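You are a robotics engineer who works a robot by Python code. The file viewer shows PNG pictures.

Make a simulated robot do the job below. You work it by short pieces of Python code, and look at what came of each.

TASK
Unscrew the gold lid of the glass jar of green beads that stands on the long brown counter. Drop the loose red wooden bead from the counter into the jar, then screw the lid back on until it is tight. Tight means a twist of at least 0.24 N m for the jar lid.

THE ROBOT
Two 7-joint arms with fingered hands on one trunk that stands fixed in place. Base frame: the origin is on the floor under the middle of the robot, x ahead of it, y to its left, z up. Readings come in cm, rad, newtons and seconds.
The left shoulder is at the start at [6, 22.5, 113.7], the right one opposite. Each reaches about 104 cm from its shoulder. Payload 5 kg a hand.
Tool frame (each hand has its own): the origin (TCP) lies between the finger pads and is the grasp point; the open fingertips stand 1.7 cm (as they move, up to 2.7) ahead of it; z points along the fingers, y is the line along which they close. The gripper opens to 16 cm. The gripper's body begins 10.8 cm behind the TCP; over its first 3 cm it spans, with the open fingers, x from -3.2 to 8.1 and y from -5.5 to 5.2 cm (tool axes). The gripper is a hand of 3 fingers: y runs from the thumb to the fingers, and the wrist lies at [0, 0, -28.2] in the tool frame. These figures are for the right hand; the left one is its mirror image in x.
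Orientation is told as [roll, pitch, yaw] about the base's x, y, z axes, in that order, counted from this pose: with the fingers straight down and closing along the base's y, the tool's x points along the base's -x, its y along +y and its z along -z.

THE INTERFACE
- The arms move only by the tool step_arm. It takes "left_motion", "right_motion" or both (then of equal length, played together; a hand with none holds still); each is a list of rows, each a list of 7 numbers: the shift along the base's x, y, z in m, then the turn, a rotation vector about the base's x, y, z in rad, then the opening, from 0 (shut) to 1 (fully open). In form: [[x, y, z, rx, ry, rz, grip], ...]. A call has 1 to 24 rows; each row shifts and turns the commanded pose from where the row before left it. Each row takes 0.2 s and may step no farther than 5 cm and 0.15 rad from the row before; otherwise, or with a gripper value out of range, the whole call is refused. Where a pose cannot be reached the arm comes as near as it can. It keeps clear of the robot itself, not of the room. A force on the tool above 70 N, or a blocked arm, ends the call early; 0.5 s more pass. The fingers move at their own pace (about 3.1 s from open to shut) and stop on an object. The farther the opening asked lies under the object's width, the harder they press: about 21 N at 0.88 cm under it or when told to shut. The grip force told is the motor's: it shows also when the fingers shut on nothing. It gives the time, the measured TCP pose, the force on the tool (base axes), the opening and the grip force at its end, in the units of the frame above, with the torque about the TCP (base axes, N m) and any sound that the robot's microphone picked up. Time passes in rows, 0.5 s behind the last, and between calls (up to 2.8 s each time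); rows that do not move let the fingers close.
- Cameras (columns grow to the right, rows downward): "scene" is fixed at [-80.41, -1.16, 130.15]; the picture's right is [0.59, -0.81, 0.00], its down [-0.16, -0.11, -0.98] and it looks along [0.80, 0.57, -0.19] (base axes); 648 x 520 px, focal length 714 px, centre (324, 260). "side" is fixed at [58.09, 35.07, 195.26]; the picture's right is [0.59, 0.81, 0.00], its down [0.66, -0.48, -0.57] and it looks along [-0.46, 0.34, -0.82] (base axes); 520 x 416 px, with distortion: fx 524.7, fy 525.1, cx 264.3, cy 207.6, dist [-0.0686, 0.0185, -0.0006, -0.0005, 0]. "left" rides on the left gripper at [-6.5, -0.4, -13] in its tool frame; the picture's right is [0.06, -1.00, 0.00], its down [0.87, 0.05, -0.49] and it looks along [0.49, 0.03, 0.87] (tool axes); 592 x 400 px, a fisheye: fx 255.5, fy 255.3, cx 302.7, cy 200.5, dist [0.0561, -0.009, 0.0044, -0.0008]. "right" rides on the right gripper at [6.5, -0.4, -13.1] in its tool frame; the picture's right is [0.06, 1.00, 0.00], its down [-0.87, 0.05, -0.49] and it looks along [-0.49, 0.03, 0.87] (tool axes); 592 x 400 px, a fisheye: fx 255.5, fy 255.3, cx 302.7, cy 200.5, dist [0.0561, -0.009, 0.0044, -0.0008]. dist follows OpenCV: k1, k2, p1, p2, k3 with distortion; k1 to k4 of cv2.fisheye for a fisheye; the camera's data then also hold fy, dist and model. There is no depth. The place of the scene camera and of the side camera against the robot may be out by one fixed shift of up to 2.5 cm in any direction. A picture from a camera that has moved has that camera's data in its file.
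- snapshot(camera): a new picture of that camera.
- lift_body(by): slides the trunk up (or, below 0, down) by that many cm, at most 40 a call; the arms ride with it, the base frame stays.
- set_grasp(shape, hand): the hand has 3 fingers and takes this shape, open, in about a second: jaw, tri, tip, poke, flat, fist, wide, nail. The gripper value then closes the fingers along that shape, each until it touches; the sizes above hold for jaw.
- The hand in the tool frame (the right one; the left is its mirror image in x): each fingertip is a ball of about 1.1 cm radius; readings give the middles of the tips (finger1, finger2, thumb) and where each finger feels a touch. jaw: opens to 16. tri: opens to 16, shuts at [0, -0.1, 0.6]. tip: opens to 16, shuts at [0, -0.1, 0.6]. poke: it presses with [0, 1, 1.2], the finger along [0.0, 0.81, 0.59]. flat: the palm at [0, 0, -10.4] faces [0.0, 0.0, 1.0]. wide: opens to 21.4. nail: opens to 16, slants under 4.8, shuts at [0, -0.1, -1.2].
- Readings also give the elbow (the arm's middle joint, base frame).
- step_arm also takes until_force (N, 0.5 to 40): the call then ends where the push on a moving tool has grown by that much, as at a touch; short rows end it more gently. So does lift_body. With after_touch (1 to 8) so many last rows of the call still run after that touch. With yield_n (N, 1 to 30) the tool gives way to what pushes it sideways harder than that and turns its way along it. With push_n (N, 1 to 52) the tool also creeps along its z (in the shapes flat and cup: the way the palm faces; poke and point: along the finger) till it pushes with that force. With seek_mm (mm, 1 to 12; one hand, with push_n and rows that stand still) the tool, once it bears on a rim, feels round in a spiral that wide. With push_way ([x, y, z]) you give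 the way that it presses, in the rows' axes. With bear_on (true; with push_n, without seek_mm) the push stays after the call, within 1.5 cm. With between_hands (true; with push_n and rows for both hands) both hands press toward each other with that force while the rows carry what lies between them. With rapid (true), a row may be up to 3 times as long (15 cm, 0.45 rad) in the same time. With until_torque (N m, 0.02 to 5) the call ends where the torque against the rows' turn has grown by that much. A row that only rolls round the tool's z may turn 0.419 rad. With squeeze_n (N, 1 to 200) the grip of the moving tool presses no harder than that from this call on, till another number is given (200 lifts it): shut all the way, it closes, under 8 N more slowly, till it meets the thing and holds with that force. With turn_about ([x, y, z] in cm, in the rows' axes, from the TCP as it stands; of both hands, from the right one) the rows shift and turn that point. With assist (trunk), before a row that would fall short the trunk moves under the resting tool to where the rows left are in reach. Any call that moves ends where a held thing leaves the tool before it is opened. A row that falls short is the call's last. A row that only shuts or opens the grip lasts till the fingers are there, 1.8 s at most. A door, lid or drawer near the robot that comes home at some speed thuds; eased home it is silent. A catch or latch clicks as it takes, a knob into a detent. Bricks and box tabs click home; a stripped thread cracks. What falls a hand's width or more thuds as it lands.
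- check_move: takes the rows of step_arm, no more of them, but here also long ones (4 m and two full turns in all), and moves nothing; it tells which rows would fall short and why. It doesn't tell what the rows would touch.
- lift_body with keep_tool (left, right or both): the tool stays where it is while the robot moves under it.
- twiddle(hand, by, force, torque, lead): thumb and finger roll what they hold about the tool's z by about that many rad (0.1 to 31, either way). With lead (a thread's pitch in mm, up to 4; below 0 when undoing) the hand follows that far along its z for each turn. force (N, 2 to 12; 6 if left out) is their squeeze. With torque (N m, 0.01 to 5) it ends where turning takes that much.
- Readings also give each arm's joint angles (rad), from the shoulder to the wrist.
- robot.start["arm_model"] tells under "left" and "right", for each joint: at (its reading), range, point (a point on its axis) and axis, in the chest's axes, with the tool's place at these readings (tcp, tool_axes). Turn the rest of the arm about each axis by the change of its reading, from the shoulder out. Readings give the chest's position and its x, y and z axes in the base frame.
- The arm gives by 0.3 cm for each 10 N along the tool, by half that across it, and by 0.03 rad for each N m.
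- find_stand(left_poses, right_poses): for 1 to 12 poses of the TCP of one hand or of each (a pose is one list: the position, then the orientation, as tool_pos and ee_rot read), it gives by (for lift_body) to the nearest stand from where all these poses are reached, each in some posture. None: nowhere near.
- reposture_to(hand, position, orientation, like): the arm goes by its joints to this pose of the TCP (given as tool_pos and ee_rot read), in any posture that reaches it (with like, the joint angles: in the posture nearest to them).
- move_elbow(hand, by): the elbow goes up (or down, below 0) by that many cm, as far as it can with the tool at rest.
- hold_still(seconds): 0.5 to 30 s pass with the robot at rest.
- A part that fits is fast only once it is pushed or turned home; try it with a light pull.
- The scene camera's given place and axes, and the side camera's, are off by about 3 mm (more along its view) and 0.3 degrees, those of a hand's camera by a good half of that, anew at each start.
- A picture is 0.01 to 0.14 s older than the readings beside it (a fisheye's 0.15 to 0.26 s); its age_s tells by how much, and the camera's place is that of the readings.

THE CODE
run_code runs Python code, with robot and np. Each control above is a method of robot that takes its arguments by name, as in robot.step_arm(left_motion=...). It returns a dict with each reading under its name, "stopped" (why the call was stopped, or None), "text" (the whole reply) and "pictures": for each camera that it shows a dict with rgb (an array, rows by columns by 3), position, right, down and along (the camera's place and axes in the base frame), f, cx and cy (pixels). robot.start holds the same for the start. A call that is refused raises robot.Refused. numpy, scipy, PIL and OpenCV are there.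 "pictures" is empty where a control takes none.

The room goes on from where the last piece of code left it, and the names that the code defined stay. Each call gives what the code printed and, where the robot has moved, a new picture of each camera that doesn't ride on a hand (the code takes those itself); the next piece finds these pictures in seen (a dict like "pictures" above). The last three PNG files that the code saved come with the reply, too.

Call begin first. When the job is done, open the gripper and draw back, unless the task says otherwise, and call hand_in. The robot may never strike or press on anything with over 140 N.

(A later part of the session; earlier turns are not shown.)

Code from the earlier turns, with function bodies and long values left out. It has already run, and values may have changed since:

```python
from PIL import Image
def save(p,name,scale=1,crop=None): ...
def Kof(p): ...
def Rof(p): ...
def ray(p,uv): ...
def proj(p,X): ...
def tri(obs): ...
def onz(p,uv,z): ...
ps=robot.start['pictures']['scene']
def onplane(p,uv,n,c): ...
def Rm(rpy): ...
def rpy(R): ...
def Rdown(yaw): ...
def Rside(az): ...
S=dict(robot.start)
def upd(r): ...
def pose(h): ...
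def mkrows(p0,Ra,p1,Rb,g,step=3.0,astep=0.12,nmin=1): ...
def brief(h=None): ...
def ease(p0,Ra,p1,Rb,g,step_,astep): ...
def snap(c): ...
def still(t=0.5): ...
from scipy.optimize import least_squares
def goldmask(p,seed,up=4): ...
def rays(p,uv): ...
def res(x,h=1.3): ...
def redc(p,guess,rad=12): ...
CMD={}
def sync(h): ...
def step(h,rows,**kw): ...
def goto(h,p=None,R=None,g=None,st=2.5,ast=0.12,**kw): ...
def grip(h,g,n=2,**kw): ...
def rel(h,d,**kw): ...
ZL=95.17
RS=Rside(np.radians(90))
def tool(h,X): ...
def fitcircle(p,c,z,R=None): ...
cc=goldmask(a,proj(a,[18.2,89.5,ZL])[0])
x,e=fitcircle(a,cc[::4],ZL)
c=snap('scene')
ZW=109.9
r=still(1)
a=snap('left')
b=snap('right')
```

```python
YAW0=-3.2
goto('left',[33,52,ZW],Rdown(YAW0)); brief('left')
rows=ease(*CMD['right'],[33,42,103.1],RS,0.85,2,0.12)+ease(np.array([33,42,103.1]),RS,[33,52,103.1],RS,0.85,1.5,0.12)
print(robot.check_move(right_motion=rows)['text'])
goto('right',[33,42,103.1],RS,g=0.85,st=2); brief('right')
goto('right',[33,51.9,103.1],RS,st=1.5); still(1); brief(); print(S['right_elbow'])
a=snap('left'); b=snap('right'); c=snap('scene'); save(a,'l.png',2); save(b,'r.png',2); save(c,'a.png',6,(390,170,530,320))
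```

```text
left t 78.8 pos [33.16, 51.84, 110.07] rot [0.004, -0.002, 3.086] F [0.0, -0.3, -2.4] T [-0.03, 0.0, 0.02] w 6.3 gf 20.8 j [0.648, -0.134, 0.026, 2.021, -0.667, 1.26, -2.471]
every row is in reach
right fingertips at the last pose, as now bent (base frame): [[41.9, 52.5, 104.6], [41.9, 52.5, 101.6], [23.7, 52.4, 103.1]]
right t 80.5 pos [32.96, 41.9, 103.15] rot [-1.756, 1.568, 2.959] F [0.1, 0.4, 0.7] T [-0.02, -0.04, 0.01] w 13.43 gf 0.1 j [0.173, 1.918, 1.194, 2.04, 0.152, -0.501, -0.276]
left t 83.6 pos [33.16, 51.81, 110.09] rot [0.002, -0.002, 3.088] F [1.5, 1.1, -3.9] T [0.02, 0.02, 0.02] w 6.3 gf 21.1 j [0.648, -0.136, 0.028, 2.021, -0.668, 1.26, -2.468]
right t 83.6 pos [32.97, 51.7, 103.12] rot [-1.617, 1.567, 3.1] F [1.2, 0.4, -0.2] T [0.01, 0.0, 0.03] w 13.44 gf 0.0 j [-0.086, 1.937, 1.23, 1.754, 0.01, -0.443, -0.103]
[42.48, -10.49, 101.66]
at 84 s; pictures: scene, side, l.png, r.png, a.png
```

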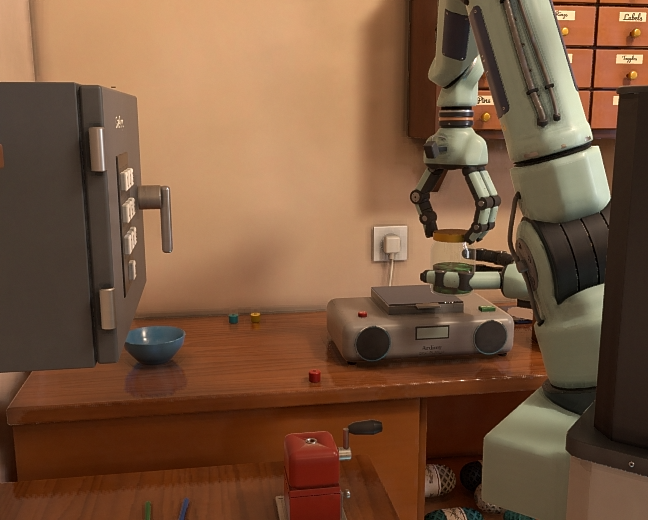

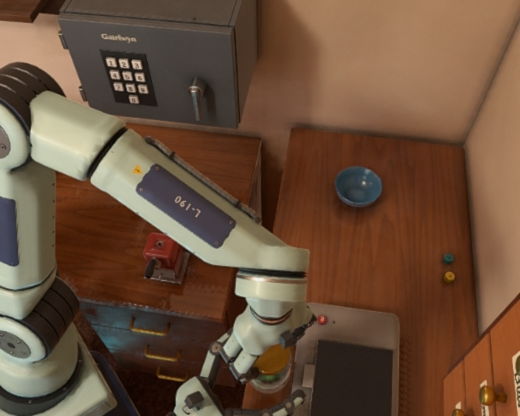

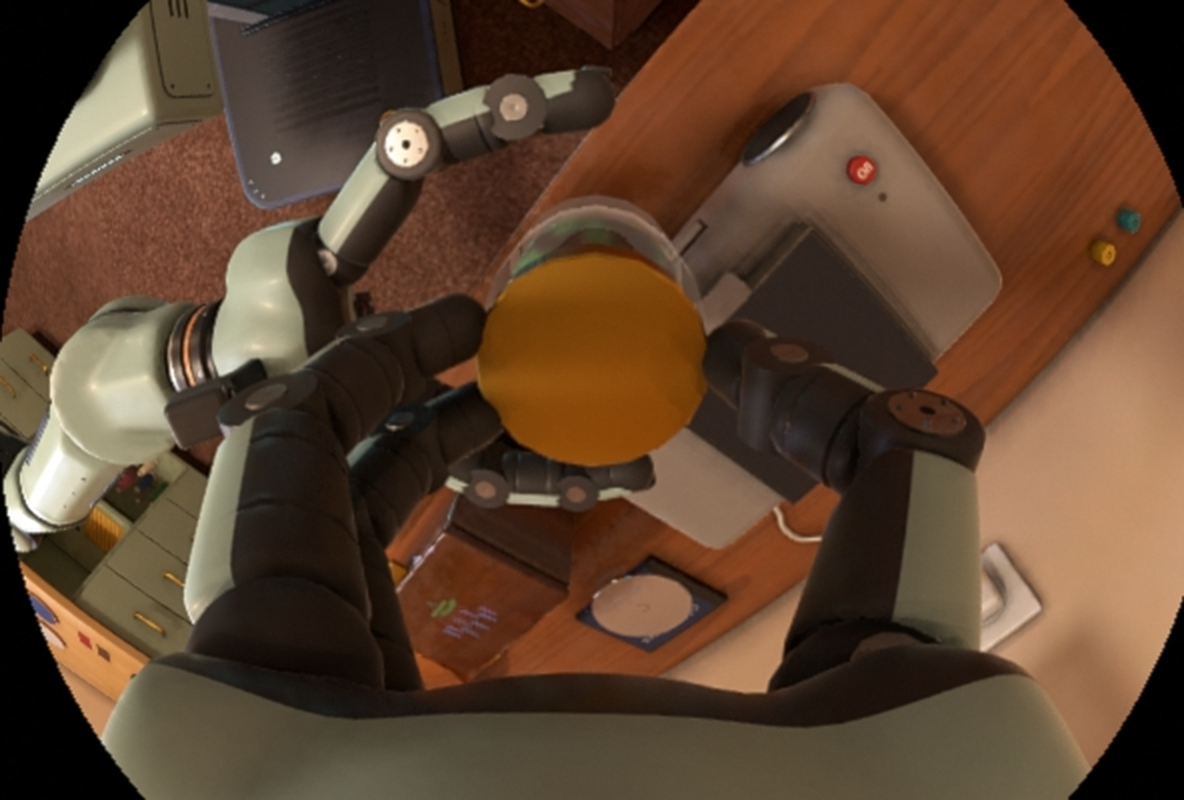

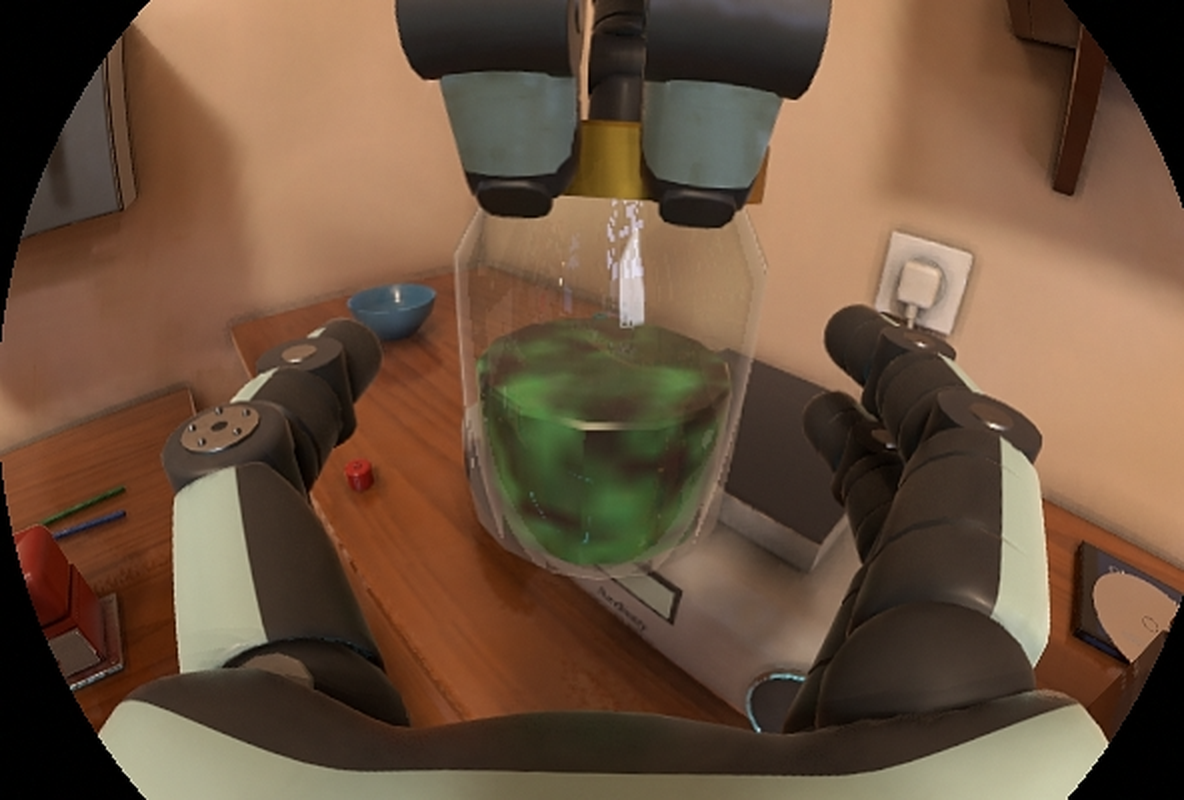

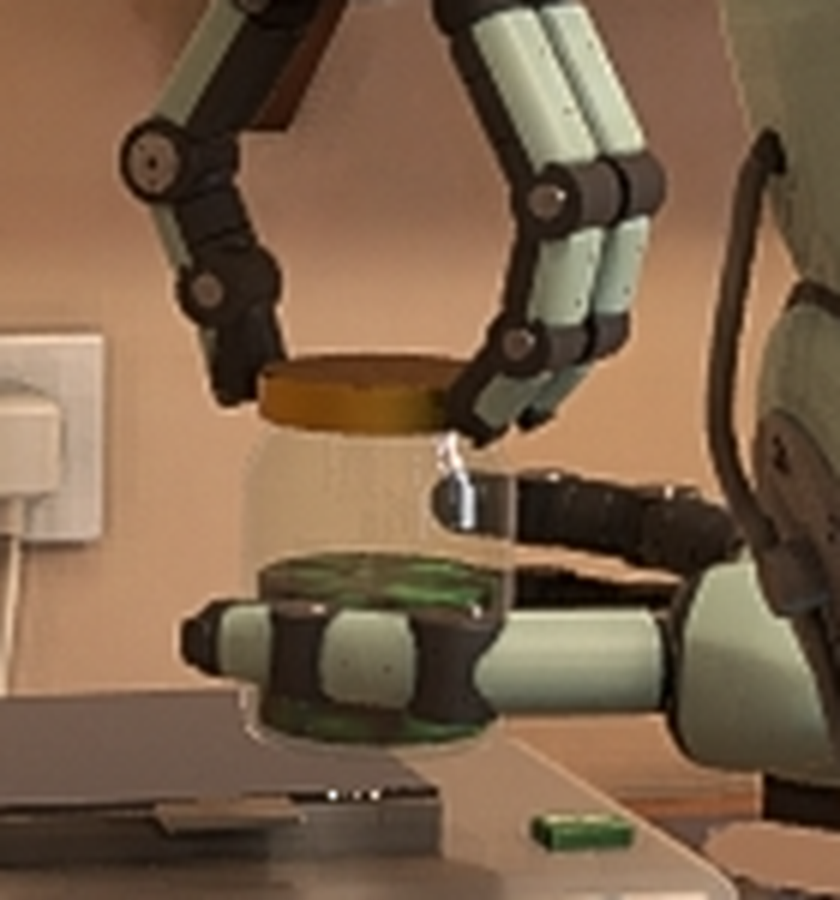

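```python
def axis_from_edges(p,ul,ur,R):
    o,d1=ray(p,ul); _,d2=ray(p,ur); a1=np.arctan2(d1[1],d1[0]); a2=np.arctan2(d2[1],d2[0])
    h=abs(a1-a2)/2; m=(a1+a2)/2; dist=R/np.sin(h); return o[:2]+dist*np.array([np.cos(m),np.sin(m)]),dist
for ul,ur in [((455/2,270/2),(767/2,275/2)),((461/2,400/2),(748/2,400/2)),((470/2,500/2),(725/2,500/2))]:
    print(axis_from_edges(b,ul,ur,3.85))
print(pose('left')[0],pose('right')[0])
goto('right',[33.1,52.0,103.1],RS)
r=step('right',[[0,0,0,0,0,0,g] for g in (0.65,0.56,0.52,0.49)]); brief()
r=step('right',[[0,0,0,0,0,0,g] for g in (0.47,0.45,0.42,0.0,0.0)]); r=still(1); print(r['text'])
a=snap('left'); b=snap('right'); save(a,'l.png',2); save(b,'r.png',2)
```

```text
(array([32.981, 51.412]), np.float64(12.675457963513859))
(array([33.008, 51.069]), np.float64(12.333651954998812))
(array([32.992, 50.973]), np.float64(12.236609280963068))
[ 33.16  51.81 110.09] [ 32.97  51.7  103.12]
left t 87.1 pos [33.16, 51.81, 110.09] rot [0.002, -0.002, 3.088] F [0.9, 0.2, -3.4] T [0.02, -0.03, 0.0] w 6.3 gf 20.6 j [0.648, -0.136, 0.028, 2.021, -0.668, 1.26, -2.468]
right t 87.1 pos [33.1, 51.85, 103.18] rot [-1.625, 1.566, 3.09] F [0.4, 0.5, -0.1] T [0.03, 0.01, -0.03] w 7.88 gf 0.0 j [-0.089, 1.937, 1.23, 1.751, 0.009, -0.442, -0.103]
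time: 89.4
left_tool_pos: [33.17, 51.81, 110.09]
left_ee_rot: [0.002, -0.002, 3.088]
left_ft_force: [1.1, 1.0, -2.5]
left_mean force: [0.92, -0.14, -2.86]
left_torque: [0.01, 0.0, 0.02]
left_gripper_width: 6.3
left_finger_force: 20.8
left_shape: jaw
left_fingertips: [[-1.49, 4.15, 0.62], [1.48, 4.14, 0.54], [-0.01, -4.18, 0.43]]
left_touch: [[-1.39, 3.52, 0.46], [1.3, 3.41, 0.39], [-0.22, -3.43, 0.43]]
left_joint angles: [0.648, -0.136, 0.028, 2.021, -0.668, 1.26, -2.468]
left_elbow: [4.87, 35.15, 152.1]
right_tool_pos: [33.09, 51.86, 103.18]
right_ee_rot: [-1.469, 1.569, -3.038]
right_ft_force: [-0.4, 0.7, 0.2]
right_mean force: [-0.59, 0.14, 0.09]
right_torque: [-0.02, -0.02, 0.01]
right_gripper_width: 6.91
right_finger_force: 21.2
right_shape: jaw
right_fingertips: [[1.52, 4.51, 0.64], [-1.46, 4.64, 0.68], [0.02, -4.6, 0.48]]
right_touch: [[1.5, 3.72, 0.48], [-1.46, 3.89, 0.35], [0.07, -3.76, 0.28]]
right_joint angles: [-0.089, 1.937, 1.23, 1.751, 0.009, -0.442, -0.103]
right_elbow: [42.42, -10.63, 101.56]
trunk travel left (down, up): [-52.5, 6.5]
chest position: [0.02, 0.08, 113.74]
chest axes: [[1.0, 0.0, -0.0001], [0.0, 1.0, -0.0003], [0.0001, 0.0003, 1.0]]
at 89 s; pictures: scene, side, l.png, r.png
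```

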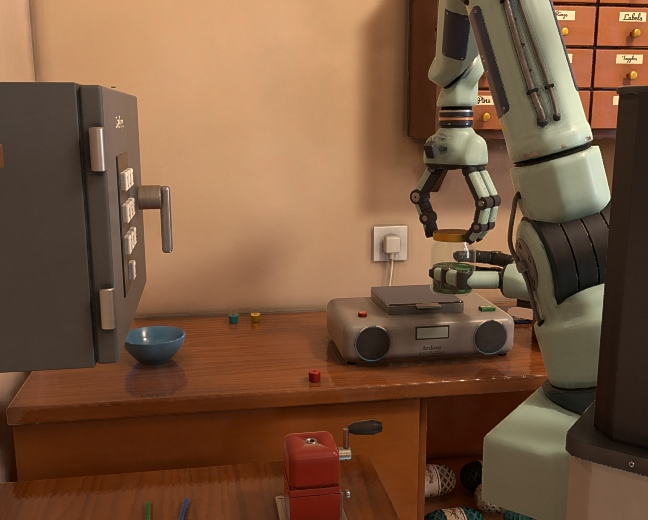

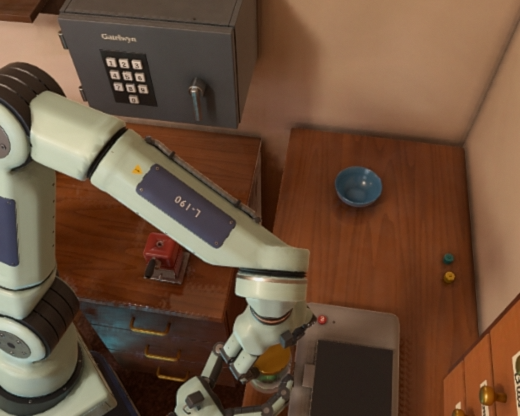

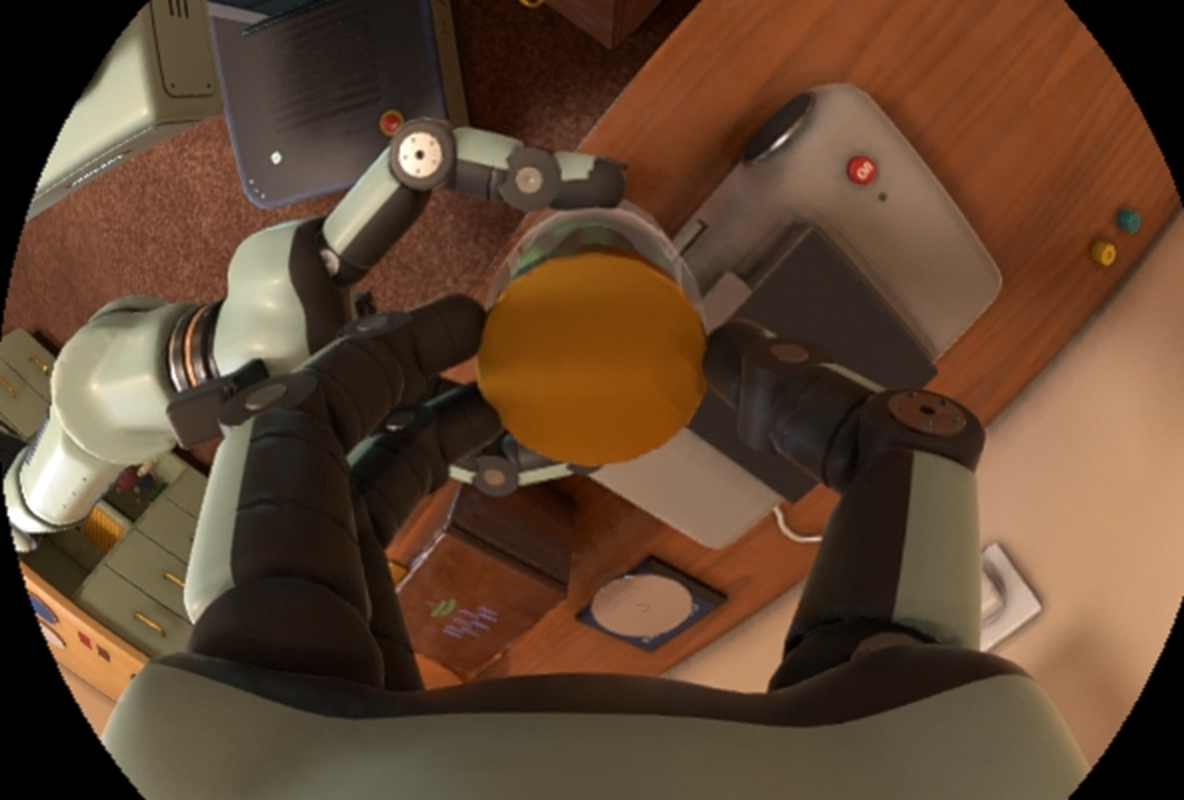

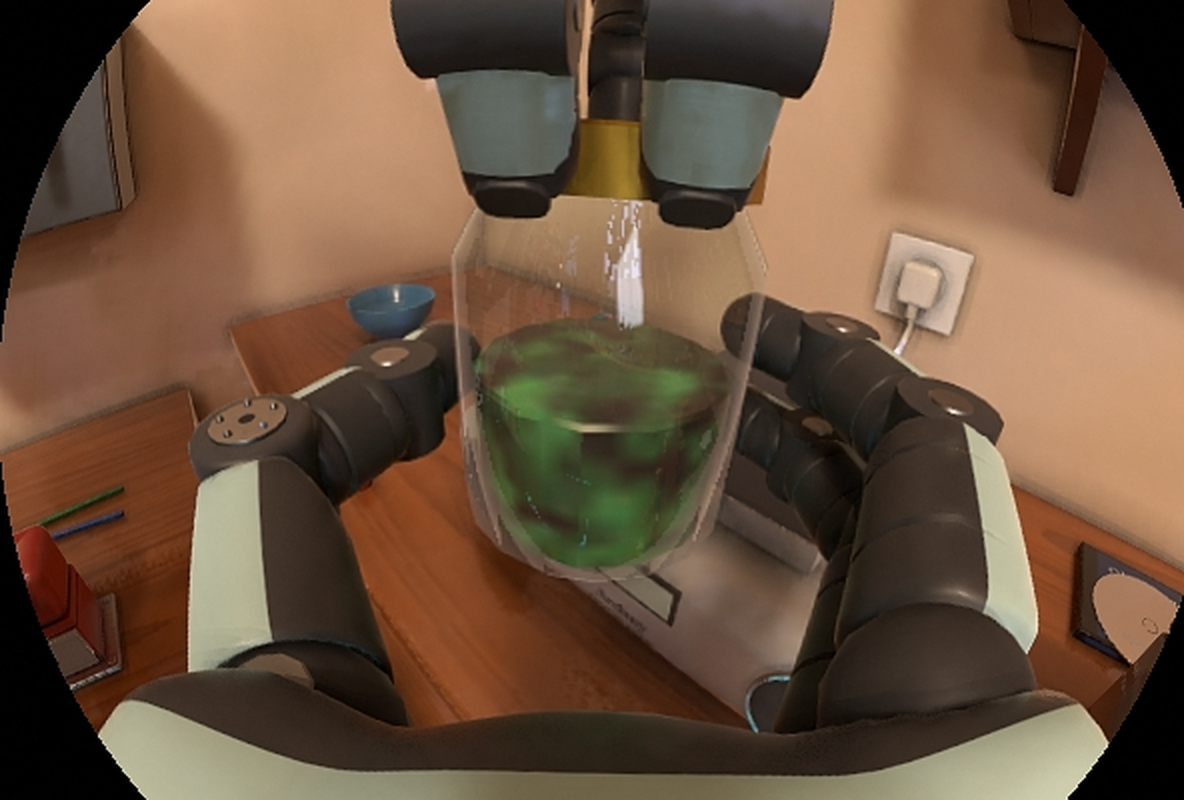

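```python
ref_r=b; ref_l=a
yawc=YAW0
def ft():
    def mf(h): return S.get(h+'_mean force')
    p,R=pose('left')
    print('yawc %.2f'%yawc,'L',p,np.round(rpy(R),3),'F',S['left_ft_force'],'T',S['left_torque'],'w',S['left_gripper_width'],'| R',S['right_tool_pos'],'F',S['right_ft_force'],'T',S['right_torque'],'w',S['right_gripper_width'],'j7',S['left_joint angles'][6])
def turn(da,n,dz=0,g=0.0,**kw):
    global yawc
    y0=rpy(CMD['left'][1])[2]
    r=step('left',[[0,0,dz/100/n,0,0,da/n,g]]*n,**kw)
    y1=rpy(CMD['left'][1])[2]
    yawc+= da+((y1-y0-da+np.pi)%(2*np.pi)-np.pi)
    ft(); return r
for i in range(6): turn(0.04,2)
turn(0.2,4)
b=snap('right'); save(b,'r.png',2)
```

```text
yawc -3.16 L [ 33.14  51.81 110.09] [ 0.002 -0.002  3.124] F [0.2, -0.3, -1.2] T [-0.01, 0.02, -0.29] w 6.3 | R [33.06, 51.84, 103.18] F [-1.2, 0.2, 0.5] T [0.01, -0.06, 0.26] w 6.91 j7 -2.431
yawc -3.12 L [ 33.15  51.84 110.08] [ 0.003 -0.002 -3.129] F [1.3, -0.7, -2.9] T [0.01, -0.01, -0.41] w 6.31 | R [33.08, 51.85, 103.17] F [-0.5, -0.2, -0.2] T [0.05, -0.04, 0.43] w 6.91 j7 -2.4
yawc -3.08 L [ 33.11  51.82 110.09] [ 0.002 -0.002 -3.081] F [0.9, -0.3, -3.2] T [-0.02, -0.01, -0.47] w 6.31 | R [33.06, 51.84, 103.17] F [-0.9, 0.4, -0.4] T [0.01, -0.06, 0.49] w 6.9 j7 -2.353
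yawc -3.04 L [ 33.03  51.86 110.1 ] [ 0.001 -0.003 -3.041] F [1.1, 0.0, -2.5] T [0.02, 0.03, -0.46] w 6.31 | R [33.07, 51.83, 103.2] F [-0.8, -0.7, -0.5] T [0.01, -0.05, 0.44] w 6.91 j7 -2.313
yawc -3.00 L [ 33.02  51.88 110.05] [-0.001 -0.003 -3.   ] F [-0.1, 0.8, -3.6] T [-0.02, -0.01, -0.39] w 6.31 | R [33.07, 51.86, 103.14] F [-0.5, -0.9, -0.8] T [-0.01, -0.05, 0.41] w 6.91 j7 -2.271
yawc -2.96 L [ 32.98  51.87 110.03] [-0.005 -0.004 -2.953] F [0.8, 0.4, -2.5] T [0.04, 0.04, -0.38] w 6.31 | R [33.05, 51.84, 103.15] F [-0.7, -1.1, 0.1] T [0.03, -0.05, 0.36] w 6.91 j7 -2.222
yawc -2.76 L [ 33.03  51.76 110.  ] [-0.004 -0.001 -2.75 ] F [-0.5, 0.6, -1.9] T [0.07, 0.07, -0.14] w 6.31 | R [33.11, 51.82, 103.13] F [0.0, -1.5, 0.2] T [0.04, -0.03, 0.13] w 6.91 j7 -2.018
at 95 s; pictures: scene, side, r.png
```

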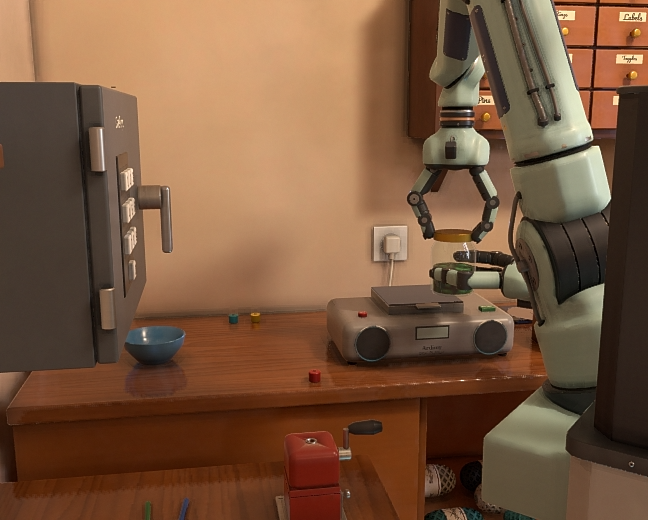

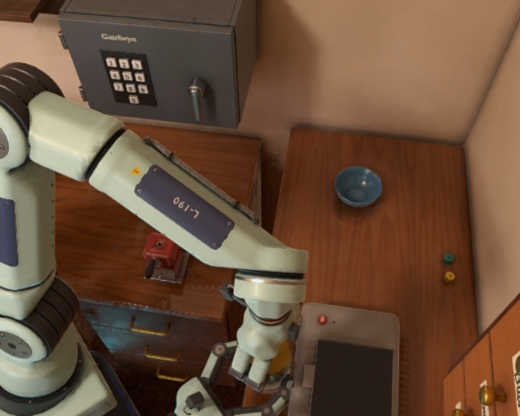

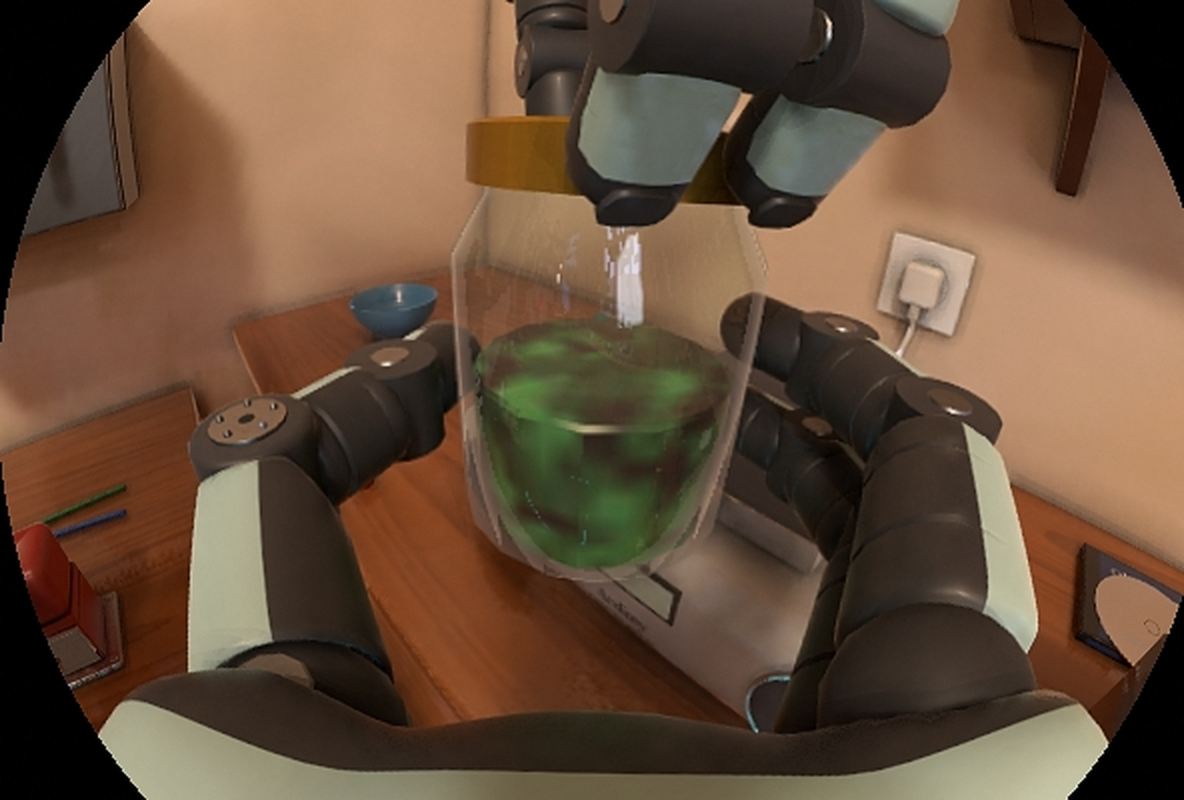

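```python
def mft(t=1):
    r=still(t); p,R=pose('left')
    print('   mean L',r.get('left_mean force',r['left_ft_force']),'R',r.get('right_mean force',r['right_ft_force']),'TL',r['left_torque'],'TR',r['right_torque'],'cmd',CMD['left'][0])
    return np.array(r.get('left_mean force',r['left_ft_force']))
for i in range(6):
    turn(0.5,5,dz=0.025); f=mft()
    if np.linalg.norm(f)>9: break
b=snap('right'); save(b,'r.png',2)
```

```text
yawc -2.26 L [ 33.09  51.79 109.99] [-0.003 -0.001 -2.241] F [-1.3, 0.2, -1.6] T [0.03, 0.08, -0.04] w 6.3 | R [32.98, 51.87, 102.95] F [1.6, 0.9, 0.4] T [0.0, 0.04, 0.08] w 6.91 j7 -1.513
   mean L [-1.64, -0.01, -1.61] R [1.89, -0.15, 0.09] TL [0.04, 0.07, -0.06] TR [-0.04, 0.07, 0.03] cmd [ 33.     52.    109.925]
yawc -1.76 L [ 33.04  51.74 110.04] [-0.004  0.    -1.741] F [-2.4, 0.5, -2.0] T [0.04, 0.15, -0.04] w 6.3 | R [32.96, 51.88, 102.96] F [1.9, 0.2, -0.2] T [-0.03, 0.01, 0.07] w 6.92 j7 -1.019
   mean L [-2.06, -0.75, -2.17] R [2.15, -0.18, -0.13] TL [0.01, 0.15, -0.06] TR [-0.03, 0.0, 0.09] cmd [ 33.    52.   109.95]
yawc -1.26 L [ 33.07  51.71 110.13] [-0.009  0.001 -1.248] F [-2.2, -0.6, -2.7] T [-0.05, 0.21, -0.02] w 6.3 | R [33.12, 51.94, 103.07] F [2.4, 1.3, 0.0] T [0.01, -0.1, 0.01] w 6.92 j7 -0.546
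   mean L [-1.78, -1.03, -1.84] R [1.93, 0.93, -0.07] TL [-0.06, 0.21, -0.06] TR [-0.01, -0.1, 0.02] cmd [ 33.     52.    109.975]
yawc -0.76 L [ 32.97  51.76 110.19] [-0.006  0.005 -0.741] F [-1.3, -2.4, -1.6] T [-0.18, 0.18, -0.08] w 6.22 | R [33.1, 51.97, 103.06] F [0.9, 2.5, 0.1] T [0.03, -0.08, 0.06] w 6.92 j7 -0.045
   mean L [-1.22, -2.14, -1.52] R [1.05, 2.6, -0.25] TL [-0.18, 0.17, -0.08] TR [0.0, -0.13, 0.04] cmd [ 33.  52. 110.]
yawc -0.26 L [ 33.05  51.89 110.24] [-0.009  0.    -0.251] F [0.1, -4.2, -1.9] T [-0.25, 0.03, -0.02] w 6.21 | R [32.98, 51.91, 103.08] F [-0.2, 3.4, 0.9] T [-0.02, -0.07, 0.05] w 6.92 j7 0.429
   mean L [-0.48, -3.38, -1.89] R [0.26, 3.36, -0.21] TL [-0.24, 0.1, -0.05] TR [-0.04, -0.03, 0.07] cmd [ 33.     52.    110.025]
yawc 0.24 L [ 33.    51.69 110.28] [-0.008  0.004  0.255] F [1.0, -3.3, -2.3] T [-0.2, -0.03, -0.05] w 6.21 | R [32.85, 51.78, 103.24] F [-1.1, 1.7, 0.5] T [-0.02, -0.01, 0.04] w 6.92 j7 0.929
   mean L [0.87, -2.7, -2.68] R [-0.58, 2.62, 0.01] TL [-0.21, -0.01, -0.04] TR [0.02, 0.0, 0.07] cmd [ 33.    52.   110.05]
at 110 s; pictures: scene, side, r.png
```

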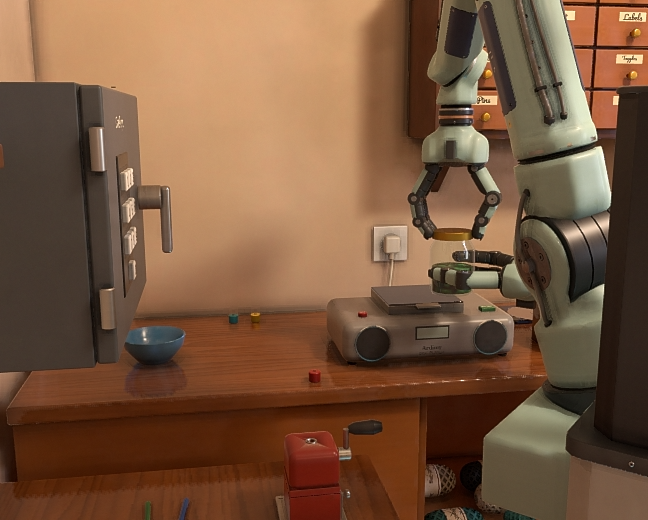

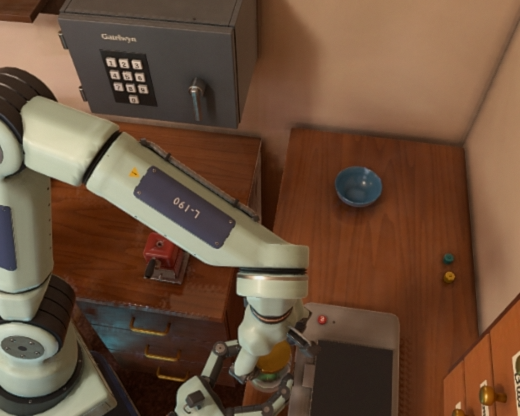

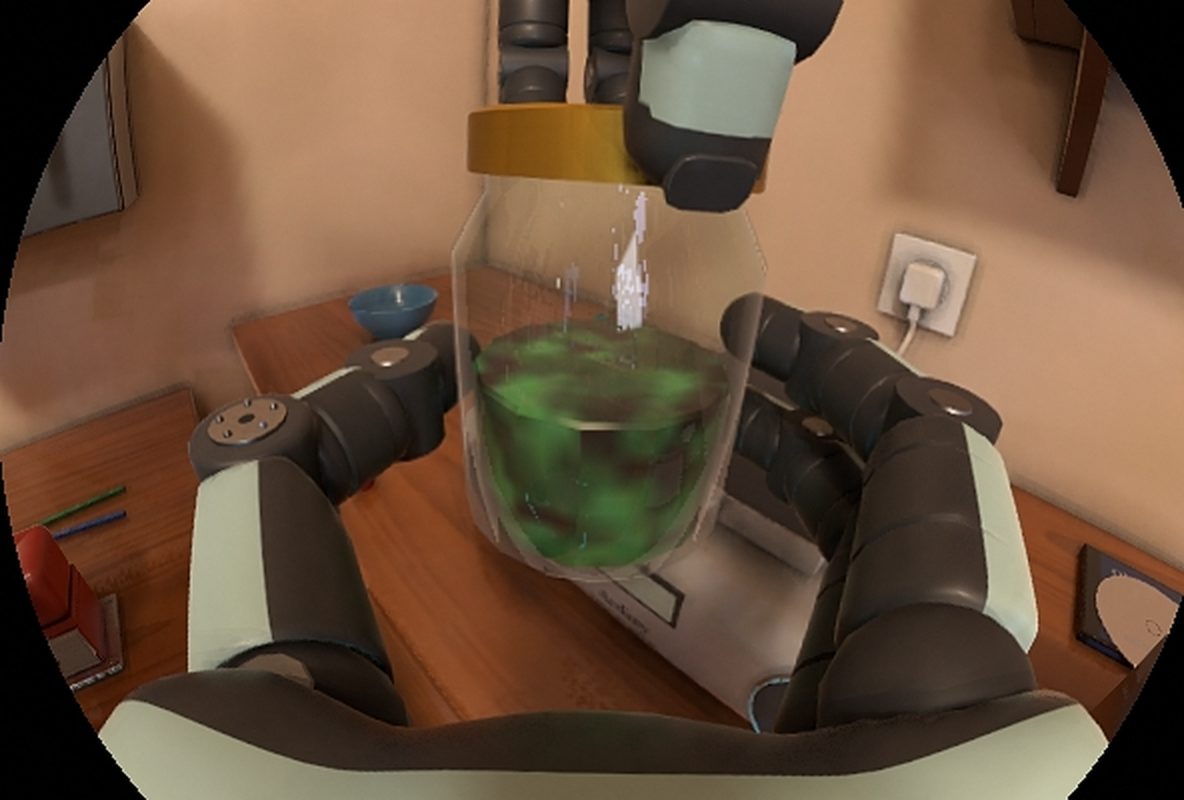

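```python
for i in range(6):
    turn(0.3,3,dz=0.018); f=mft()
    if np.linalg.norm(f)>9 or S['left_joint angles'][6]>2.6: break
b=snap('right'); save(b,'r.png',2)
```

```text
yawc 0.54 L [ 33.1   51.63 110.35] [-0.008  0.005  0.557] F [1.6, -2.1, -2.9] T [-0.14, -0.01, -0.02] w 6.21 | R [32.84, 51.81, 103.19] F [-2.2, 2.3, -0.8] T [-0.03, -0.06, 0.06] w 6.92 j7 1.223
   mean L [1.21, -2.43, -2.31] R [-1.65, 2.53, -0.19] TL [-0.16, -0.08, -0.06] TR [-0.02, -0.05, 0.05] cmd [ 33.     52.    110.068]
yawc 0.84 L [ 33.13  51.61 110.4 ] [-0.004  0.003  0.855] F [1.4, -2.1, -3.6] T [-0.09, -0.09, -0.02] w 6.21 | R [32.99, 51.81, 103.11] F [-1.5, 2.1, -0.3] T [-0.02, -0.03, 0.04] w 6.94 j7 1.524
   mean L [1.21, -2.01, -3.2] R [-1.31, 2.14, 0.07] TL [-0.13, -0.05, -0.05] TR [-0.04, -0.04, 0.01] cmd [ 33.     52.    110.086]
yawc 1.14 L [ 33.2   51.71 110.46] [-0.006  0.007  1.152] F [1.1, -0.3, -3.5] T [-0.06, -0.03, -0.09] w 6.15 | R [33.0, 51.79, 103.11] F [-0.3, 1.6, 0.1] T [-0.05, -0.03, 0.08] w 6.94 j7 1.801
   mean L [1.09, -1.07, -3.23] R [-1.08, 1.27, 0.07] TL [-0.05, -0.06, -0.06] TR [-0.01, -0.04, 0.0] cmd [ 33.     52.    110.104]
yawc 1.44 L [ 33.16  51.7  110.44] [-0.001  0.002  1.453] F [1.1, -0.8, -3.6] T [-0.01, -0.06, -0.04] w 6.15 | R [32.96, 51.79, 103.09] F [-2.7, 1.3, -0.3] T [0.0, -0.07, 0.05] w 6.94 j7 2.105
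   mean L [1.25, -0.8, -2.67] R [-1.13, 1.0, 0.04] TL [-0.04, -0.04, -0.07] TR [-0.06, -0.04, 0.05] cmd [ 33.     52.    110.122]
yawc 1.74 L [ 33.04  51.75 110.59] [-0.001  0.001  1.747] F [0.6, 1.1, 0.1] T [0.02, -0.03, -0.25] w 6.09 | R [33.03, 51.69, 103.12] F [-1.0, -1.5, -0.2] T [0.09, -0.01, 0.22] w 6.94 j7 2.395
   mean L [0.77, 0.95, -0.86] R [-0.65, -1.19, -0.17] TL [0.05, -0.03, -0.23] TR [0.04, -0.01, 0.23] cmd [ 33.    52.   110.14]
yawc 2.04 L [ 32.9   51.81 110.63] [ 0.001 -0.002  2.041] F [1.3, 0.9, -0.3] T [0.0, 0.06, -0.61] w 6.01 | R [32.98, 51.7, 103.12] F [-0.4, -0.9, -0.2] T [0.1, -0.1, 0.63] w 6.76 j7 2.681
   mean L [0.75, 1.08, -0.8] R [-0.47, -1.21, -0.32] TL [0.0, 0.03, -0.56] TR [0.13, -0.08, 0.58] cmd [ 33.     52.    110.158]
at 122 s; pictures: scene, side, r.png
```

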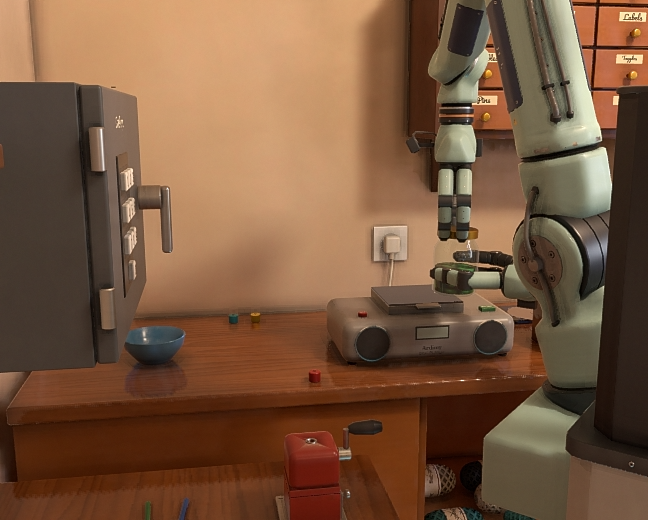

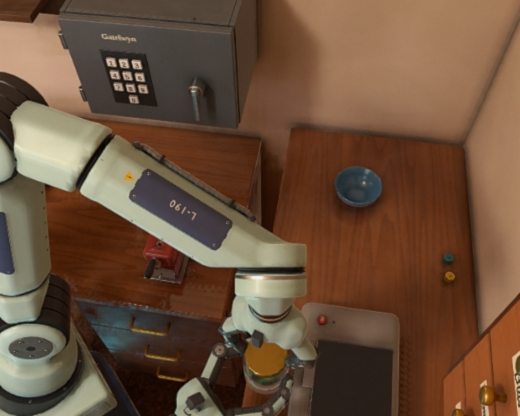

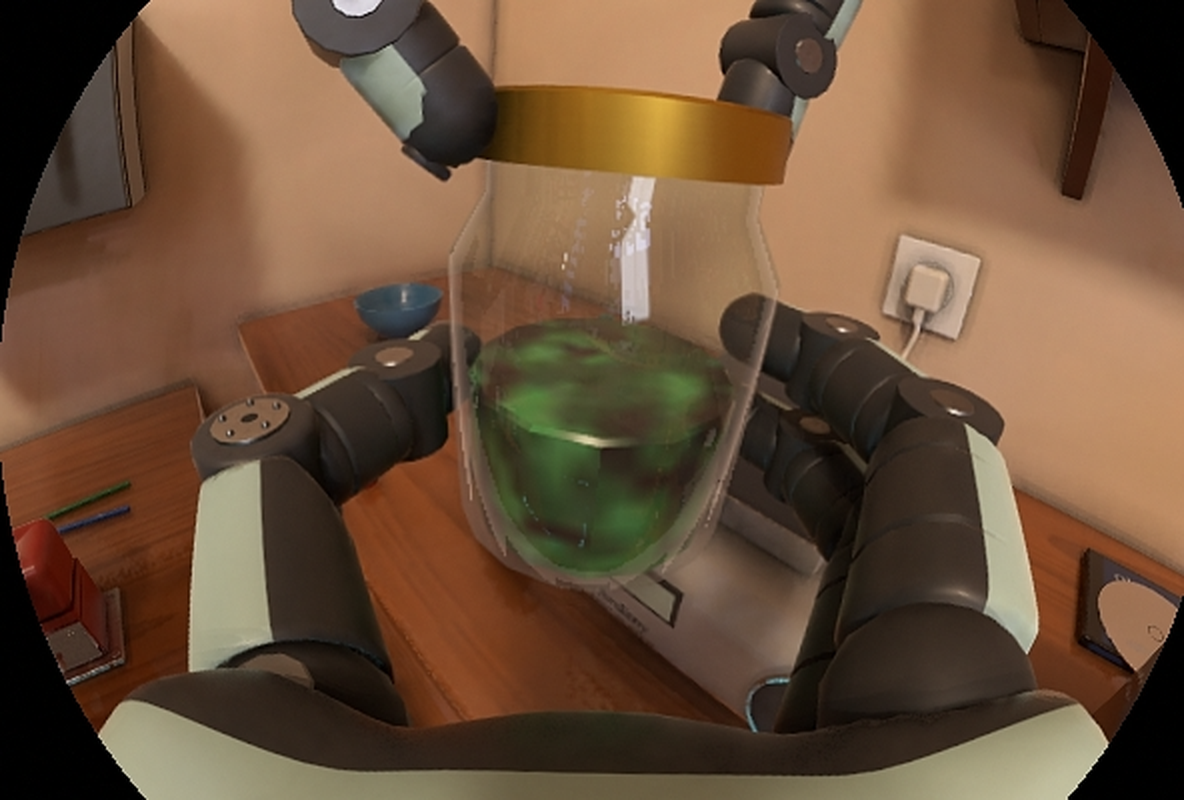

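```python
r=still(1); print(r['text'])
a=snap('left'); c=snap('scene')
W=Image.new('RGB',(1500,750))
W.paste(Image.fromarray(ref_r['rgb']).crop((180,20,430,310)).resize((647,750),Image.LANCZOS),(0,0))
W.paste(Image.fromarray(b['rgb']).crop((180,20,430,310)).resize((647,750),Image.LANCZOS),(700,0)); W.save('r.png')
W=Image.new('RGB',(1500,750))
W.paste(Image.fromarray(ref_l['rgb']).crop((200,70,400,270)).resize((750,750),Image.LANCZOS),(0,0))
W.paste(Image.fromarray(a['rgb']).crop((200,70,400,270)).resize((750,750),Image.LANCZOS),(750,0)); W.save('l.png')
save(c,'a.png',8,(400,200,520,310))
```

```text
time: 123.2
left_tool_pos: [32.91, 51.81, 110.62]
left_ee_rot: [0.001, -0.001, 2.039]
left_ft_force: [0.1, 1.5, -1.8]
left_mean force: [0.34, 1.07, -0.77]
left_torque: [0.0, 0.03, -0.59]
left_gripper_width: 6.01
left_finger_force: 20.9
left_shape: jaw
left_fingertips: [[-1.44, 3.73, 0.59], [1.45, 4.23, 0.58], [0.02, -4.26, 0.51]]
left_touch: [[-0.98, 3.12, 0.47], [1.54, 3.61, 0.38], [-0.05, -3.32, 0.36]]
left_joint angles: [1.14, -0.164, 0.457, 2.018, -0.572, 1.246, 2.677]
left_elbow: [6.02, 33.11, 152.67]
right_tool_pos: [33.0, 51.7, 103.11]
right_ee_rot: [-3.014, 1.567, 1.717]
right_ft_force: [-0.9, -0.5, 0.2]
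right_mean force: [-0.45, -1.52, 0.02]
right_torque: [0.1, -0.06, 0.61]
right_gripper_width: 6.76
right_finger_force: 20.2
right_shape: jaw
right_fingertips: [[1.49, 4.42, 0.59], [-1.53, 4.51, 0.66], [0.01, -4.49, 0.44]]
right_touch: [[1.5, 3.76, 0.36], [-1.45, 3.73, 0.34], [0.07, -3.74, 0.23]]
right_joint angles: [-0.086, 1.936, 1.229, 1.742, -0.002, -0.407, -0.11]
right_elbow: [42.4, -10.8, 101.4]
trunk travel left (down, up): [-52.5, 6.5]
chest position: [0.02, 0.07, 113.72]
chest axes: [[1.0, 0.0, -0.0001], [0.0, 1.0, -0.0003], [0.0001, 0.0003, 1.0]]
at 123 s; pictures: scene, side, r.png, l.png, a.png
```

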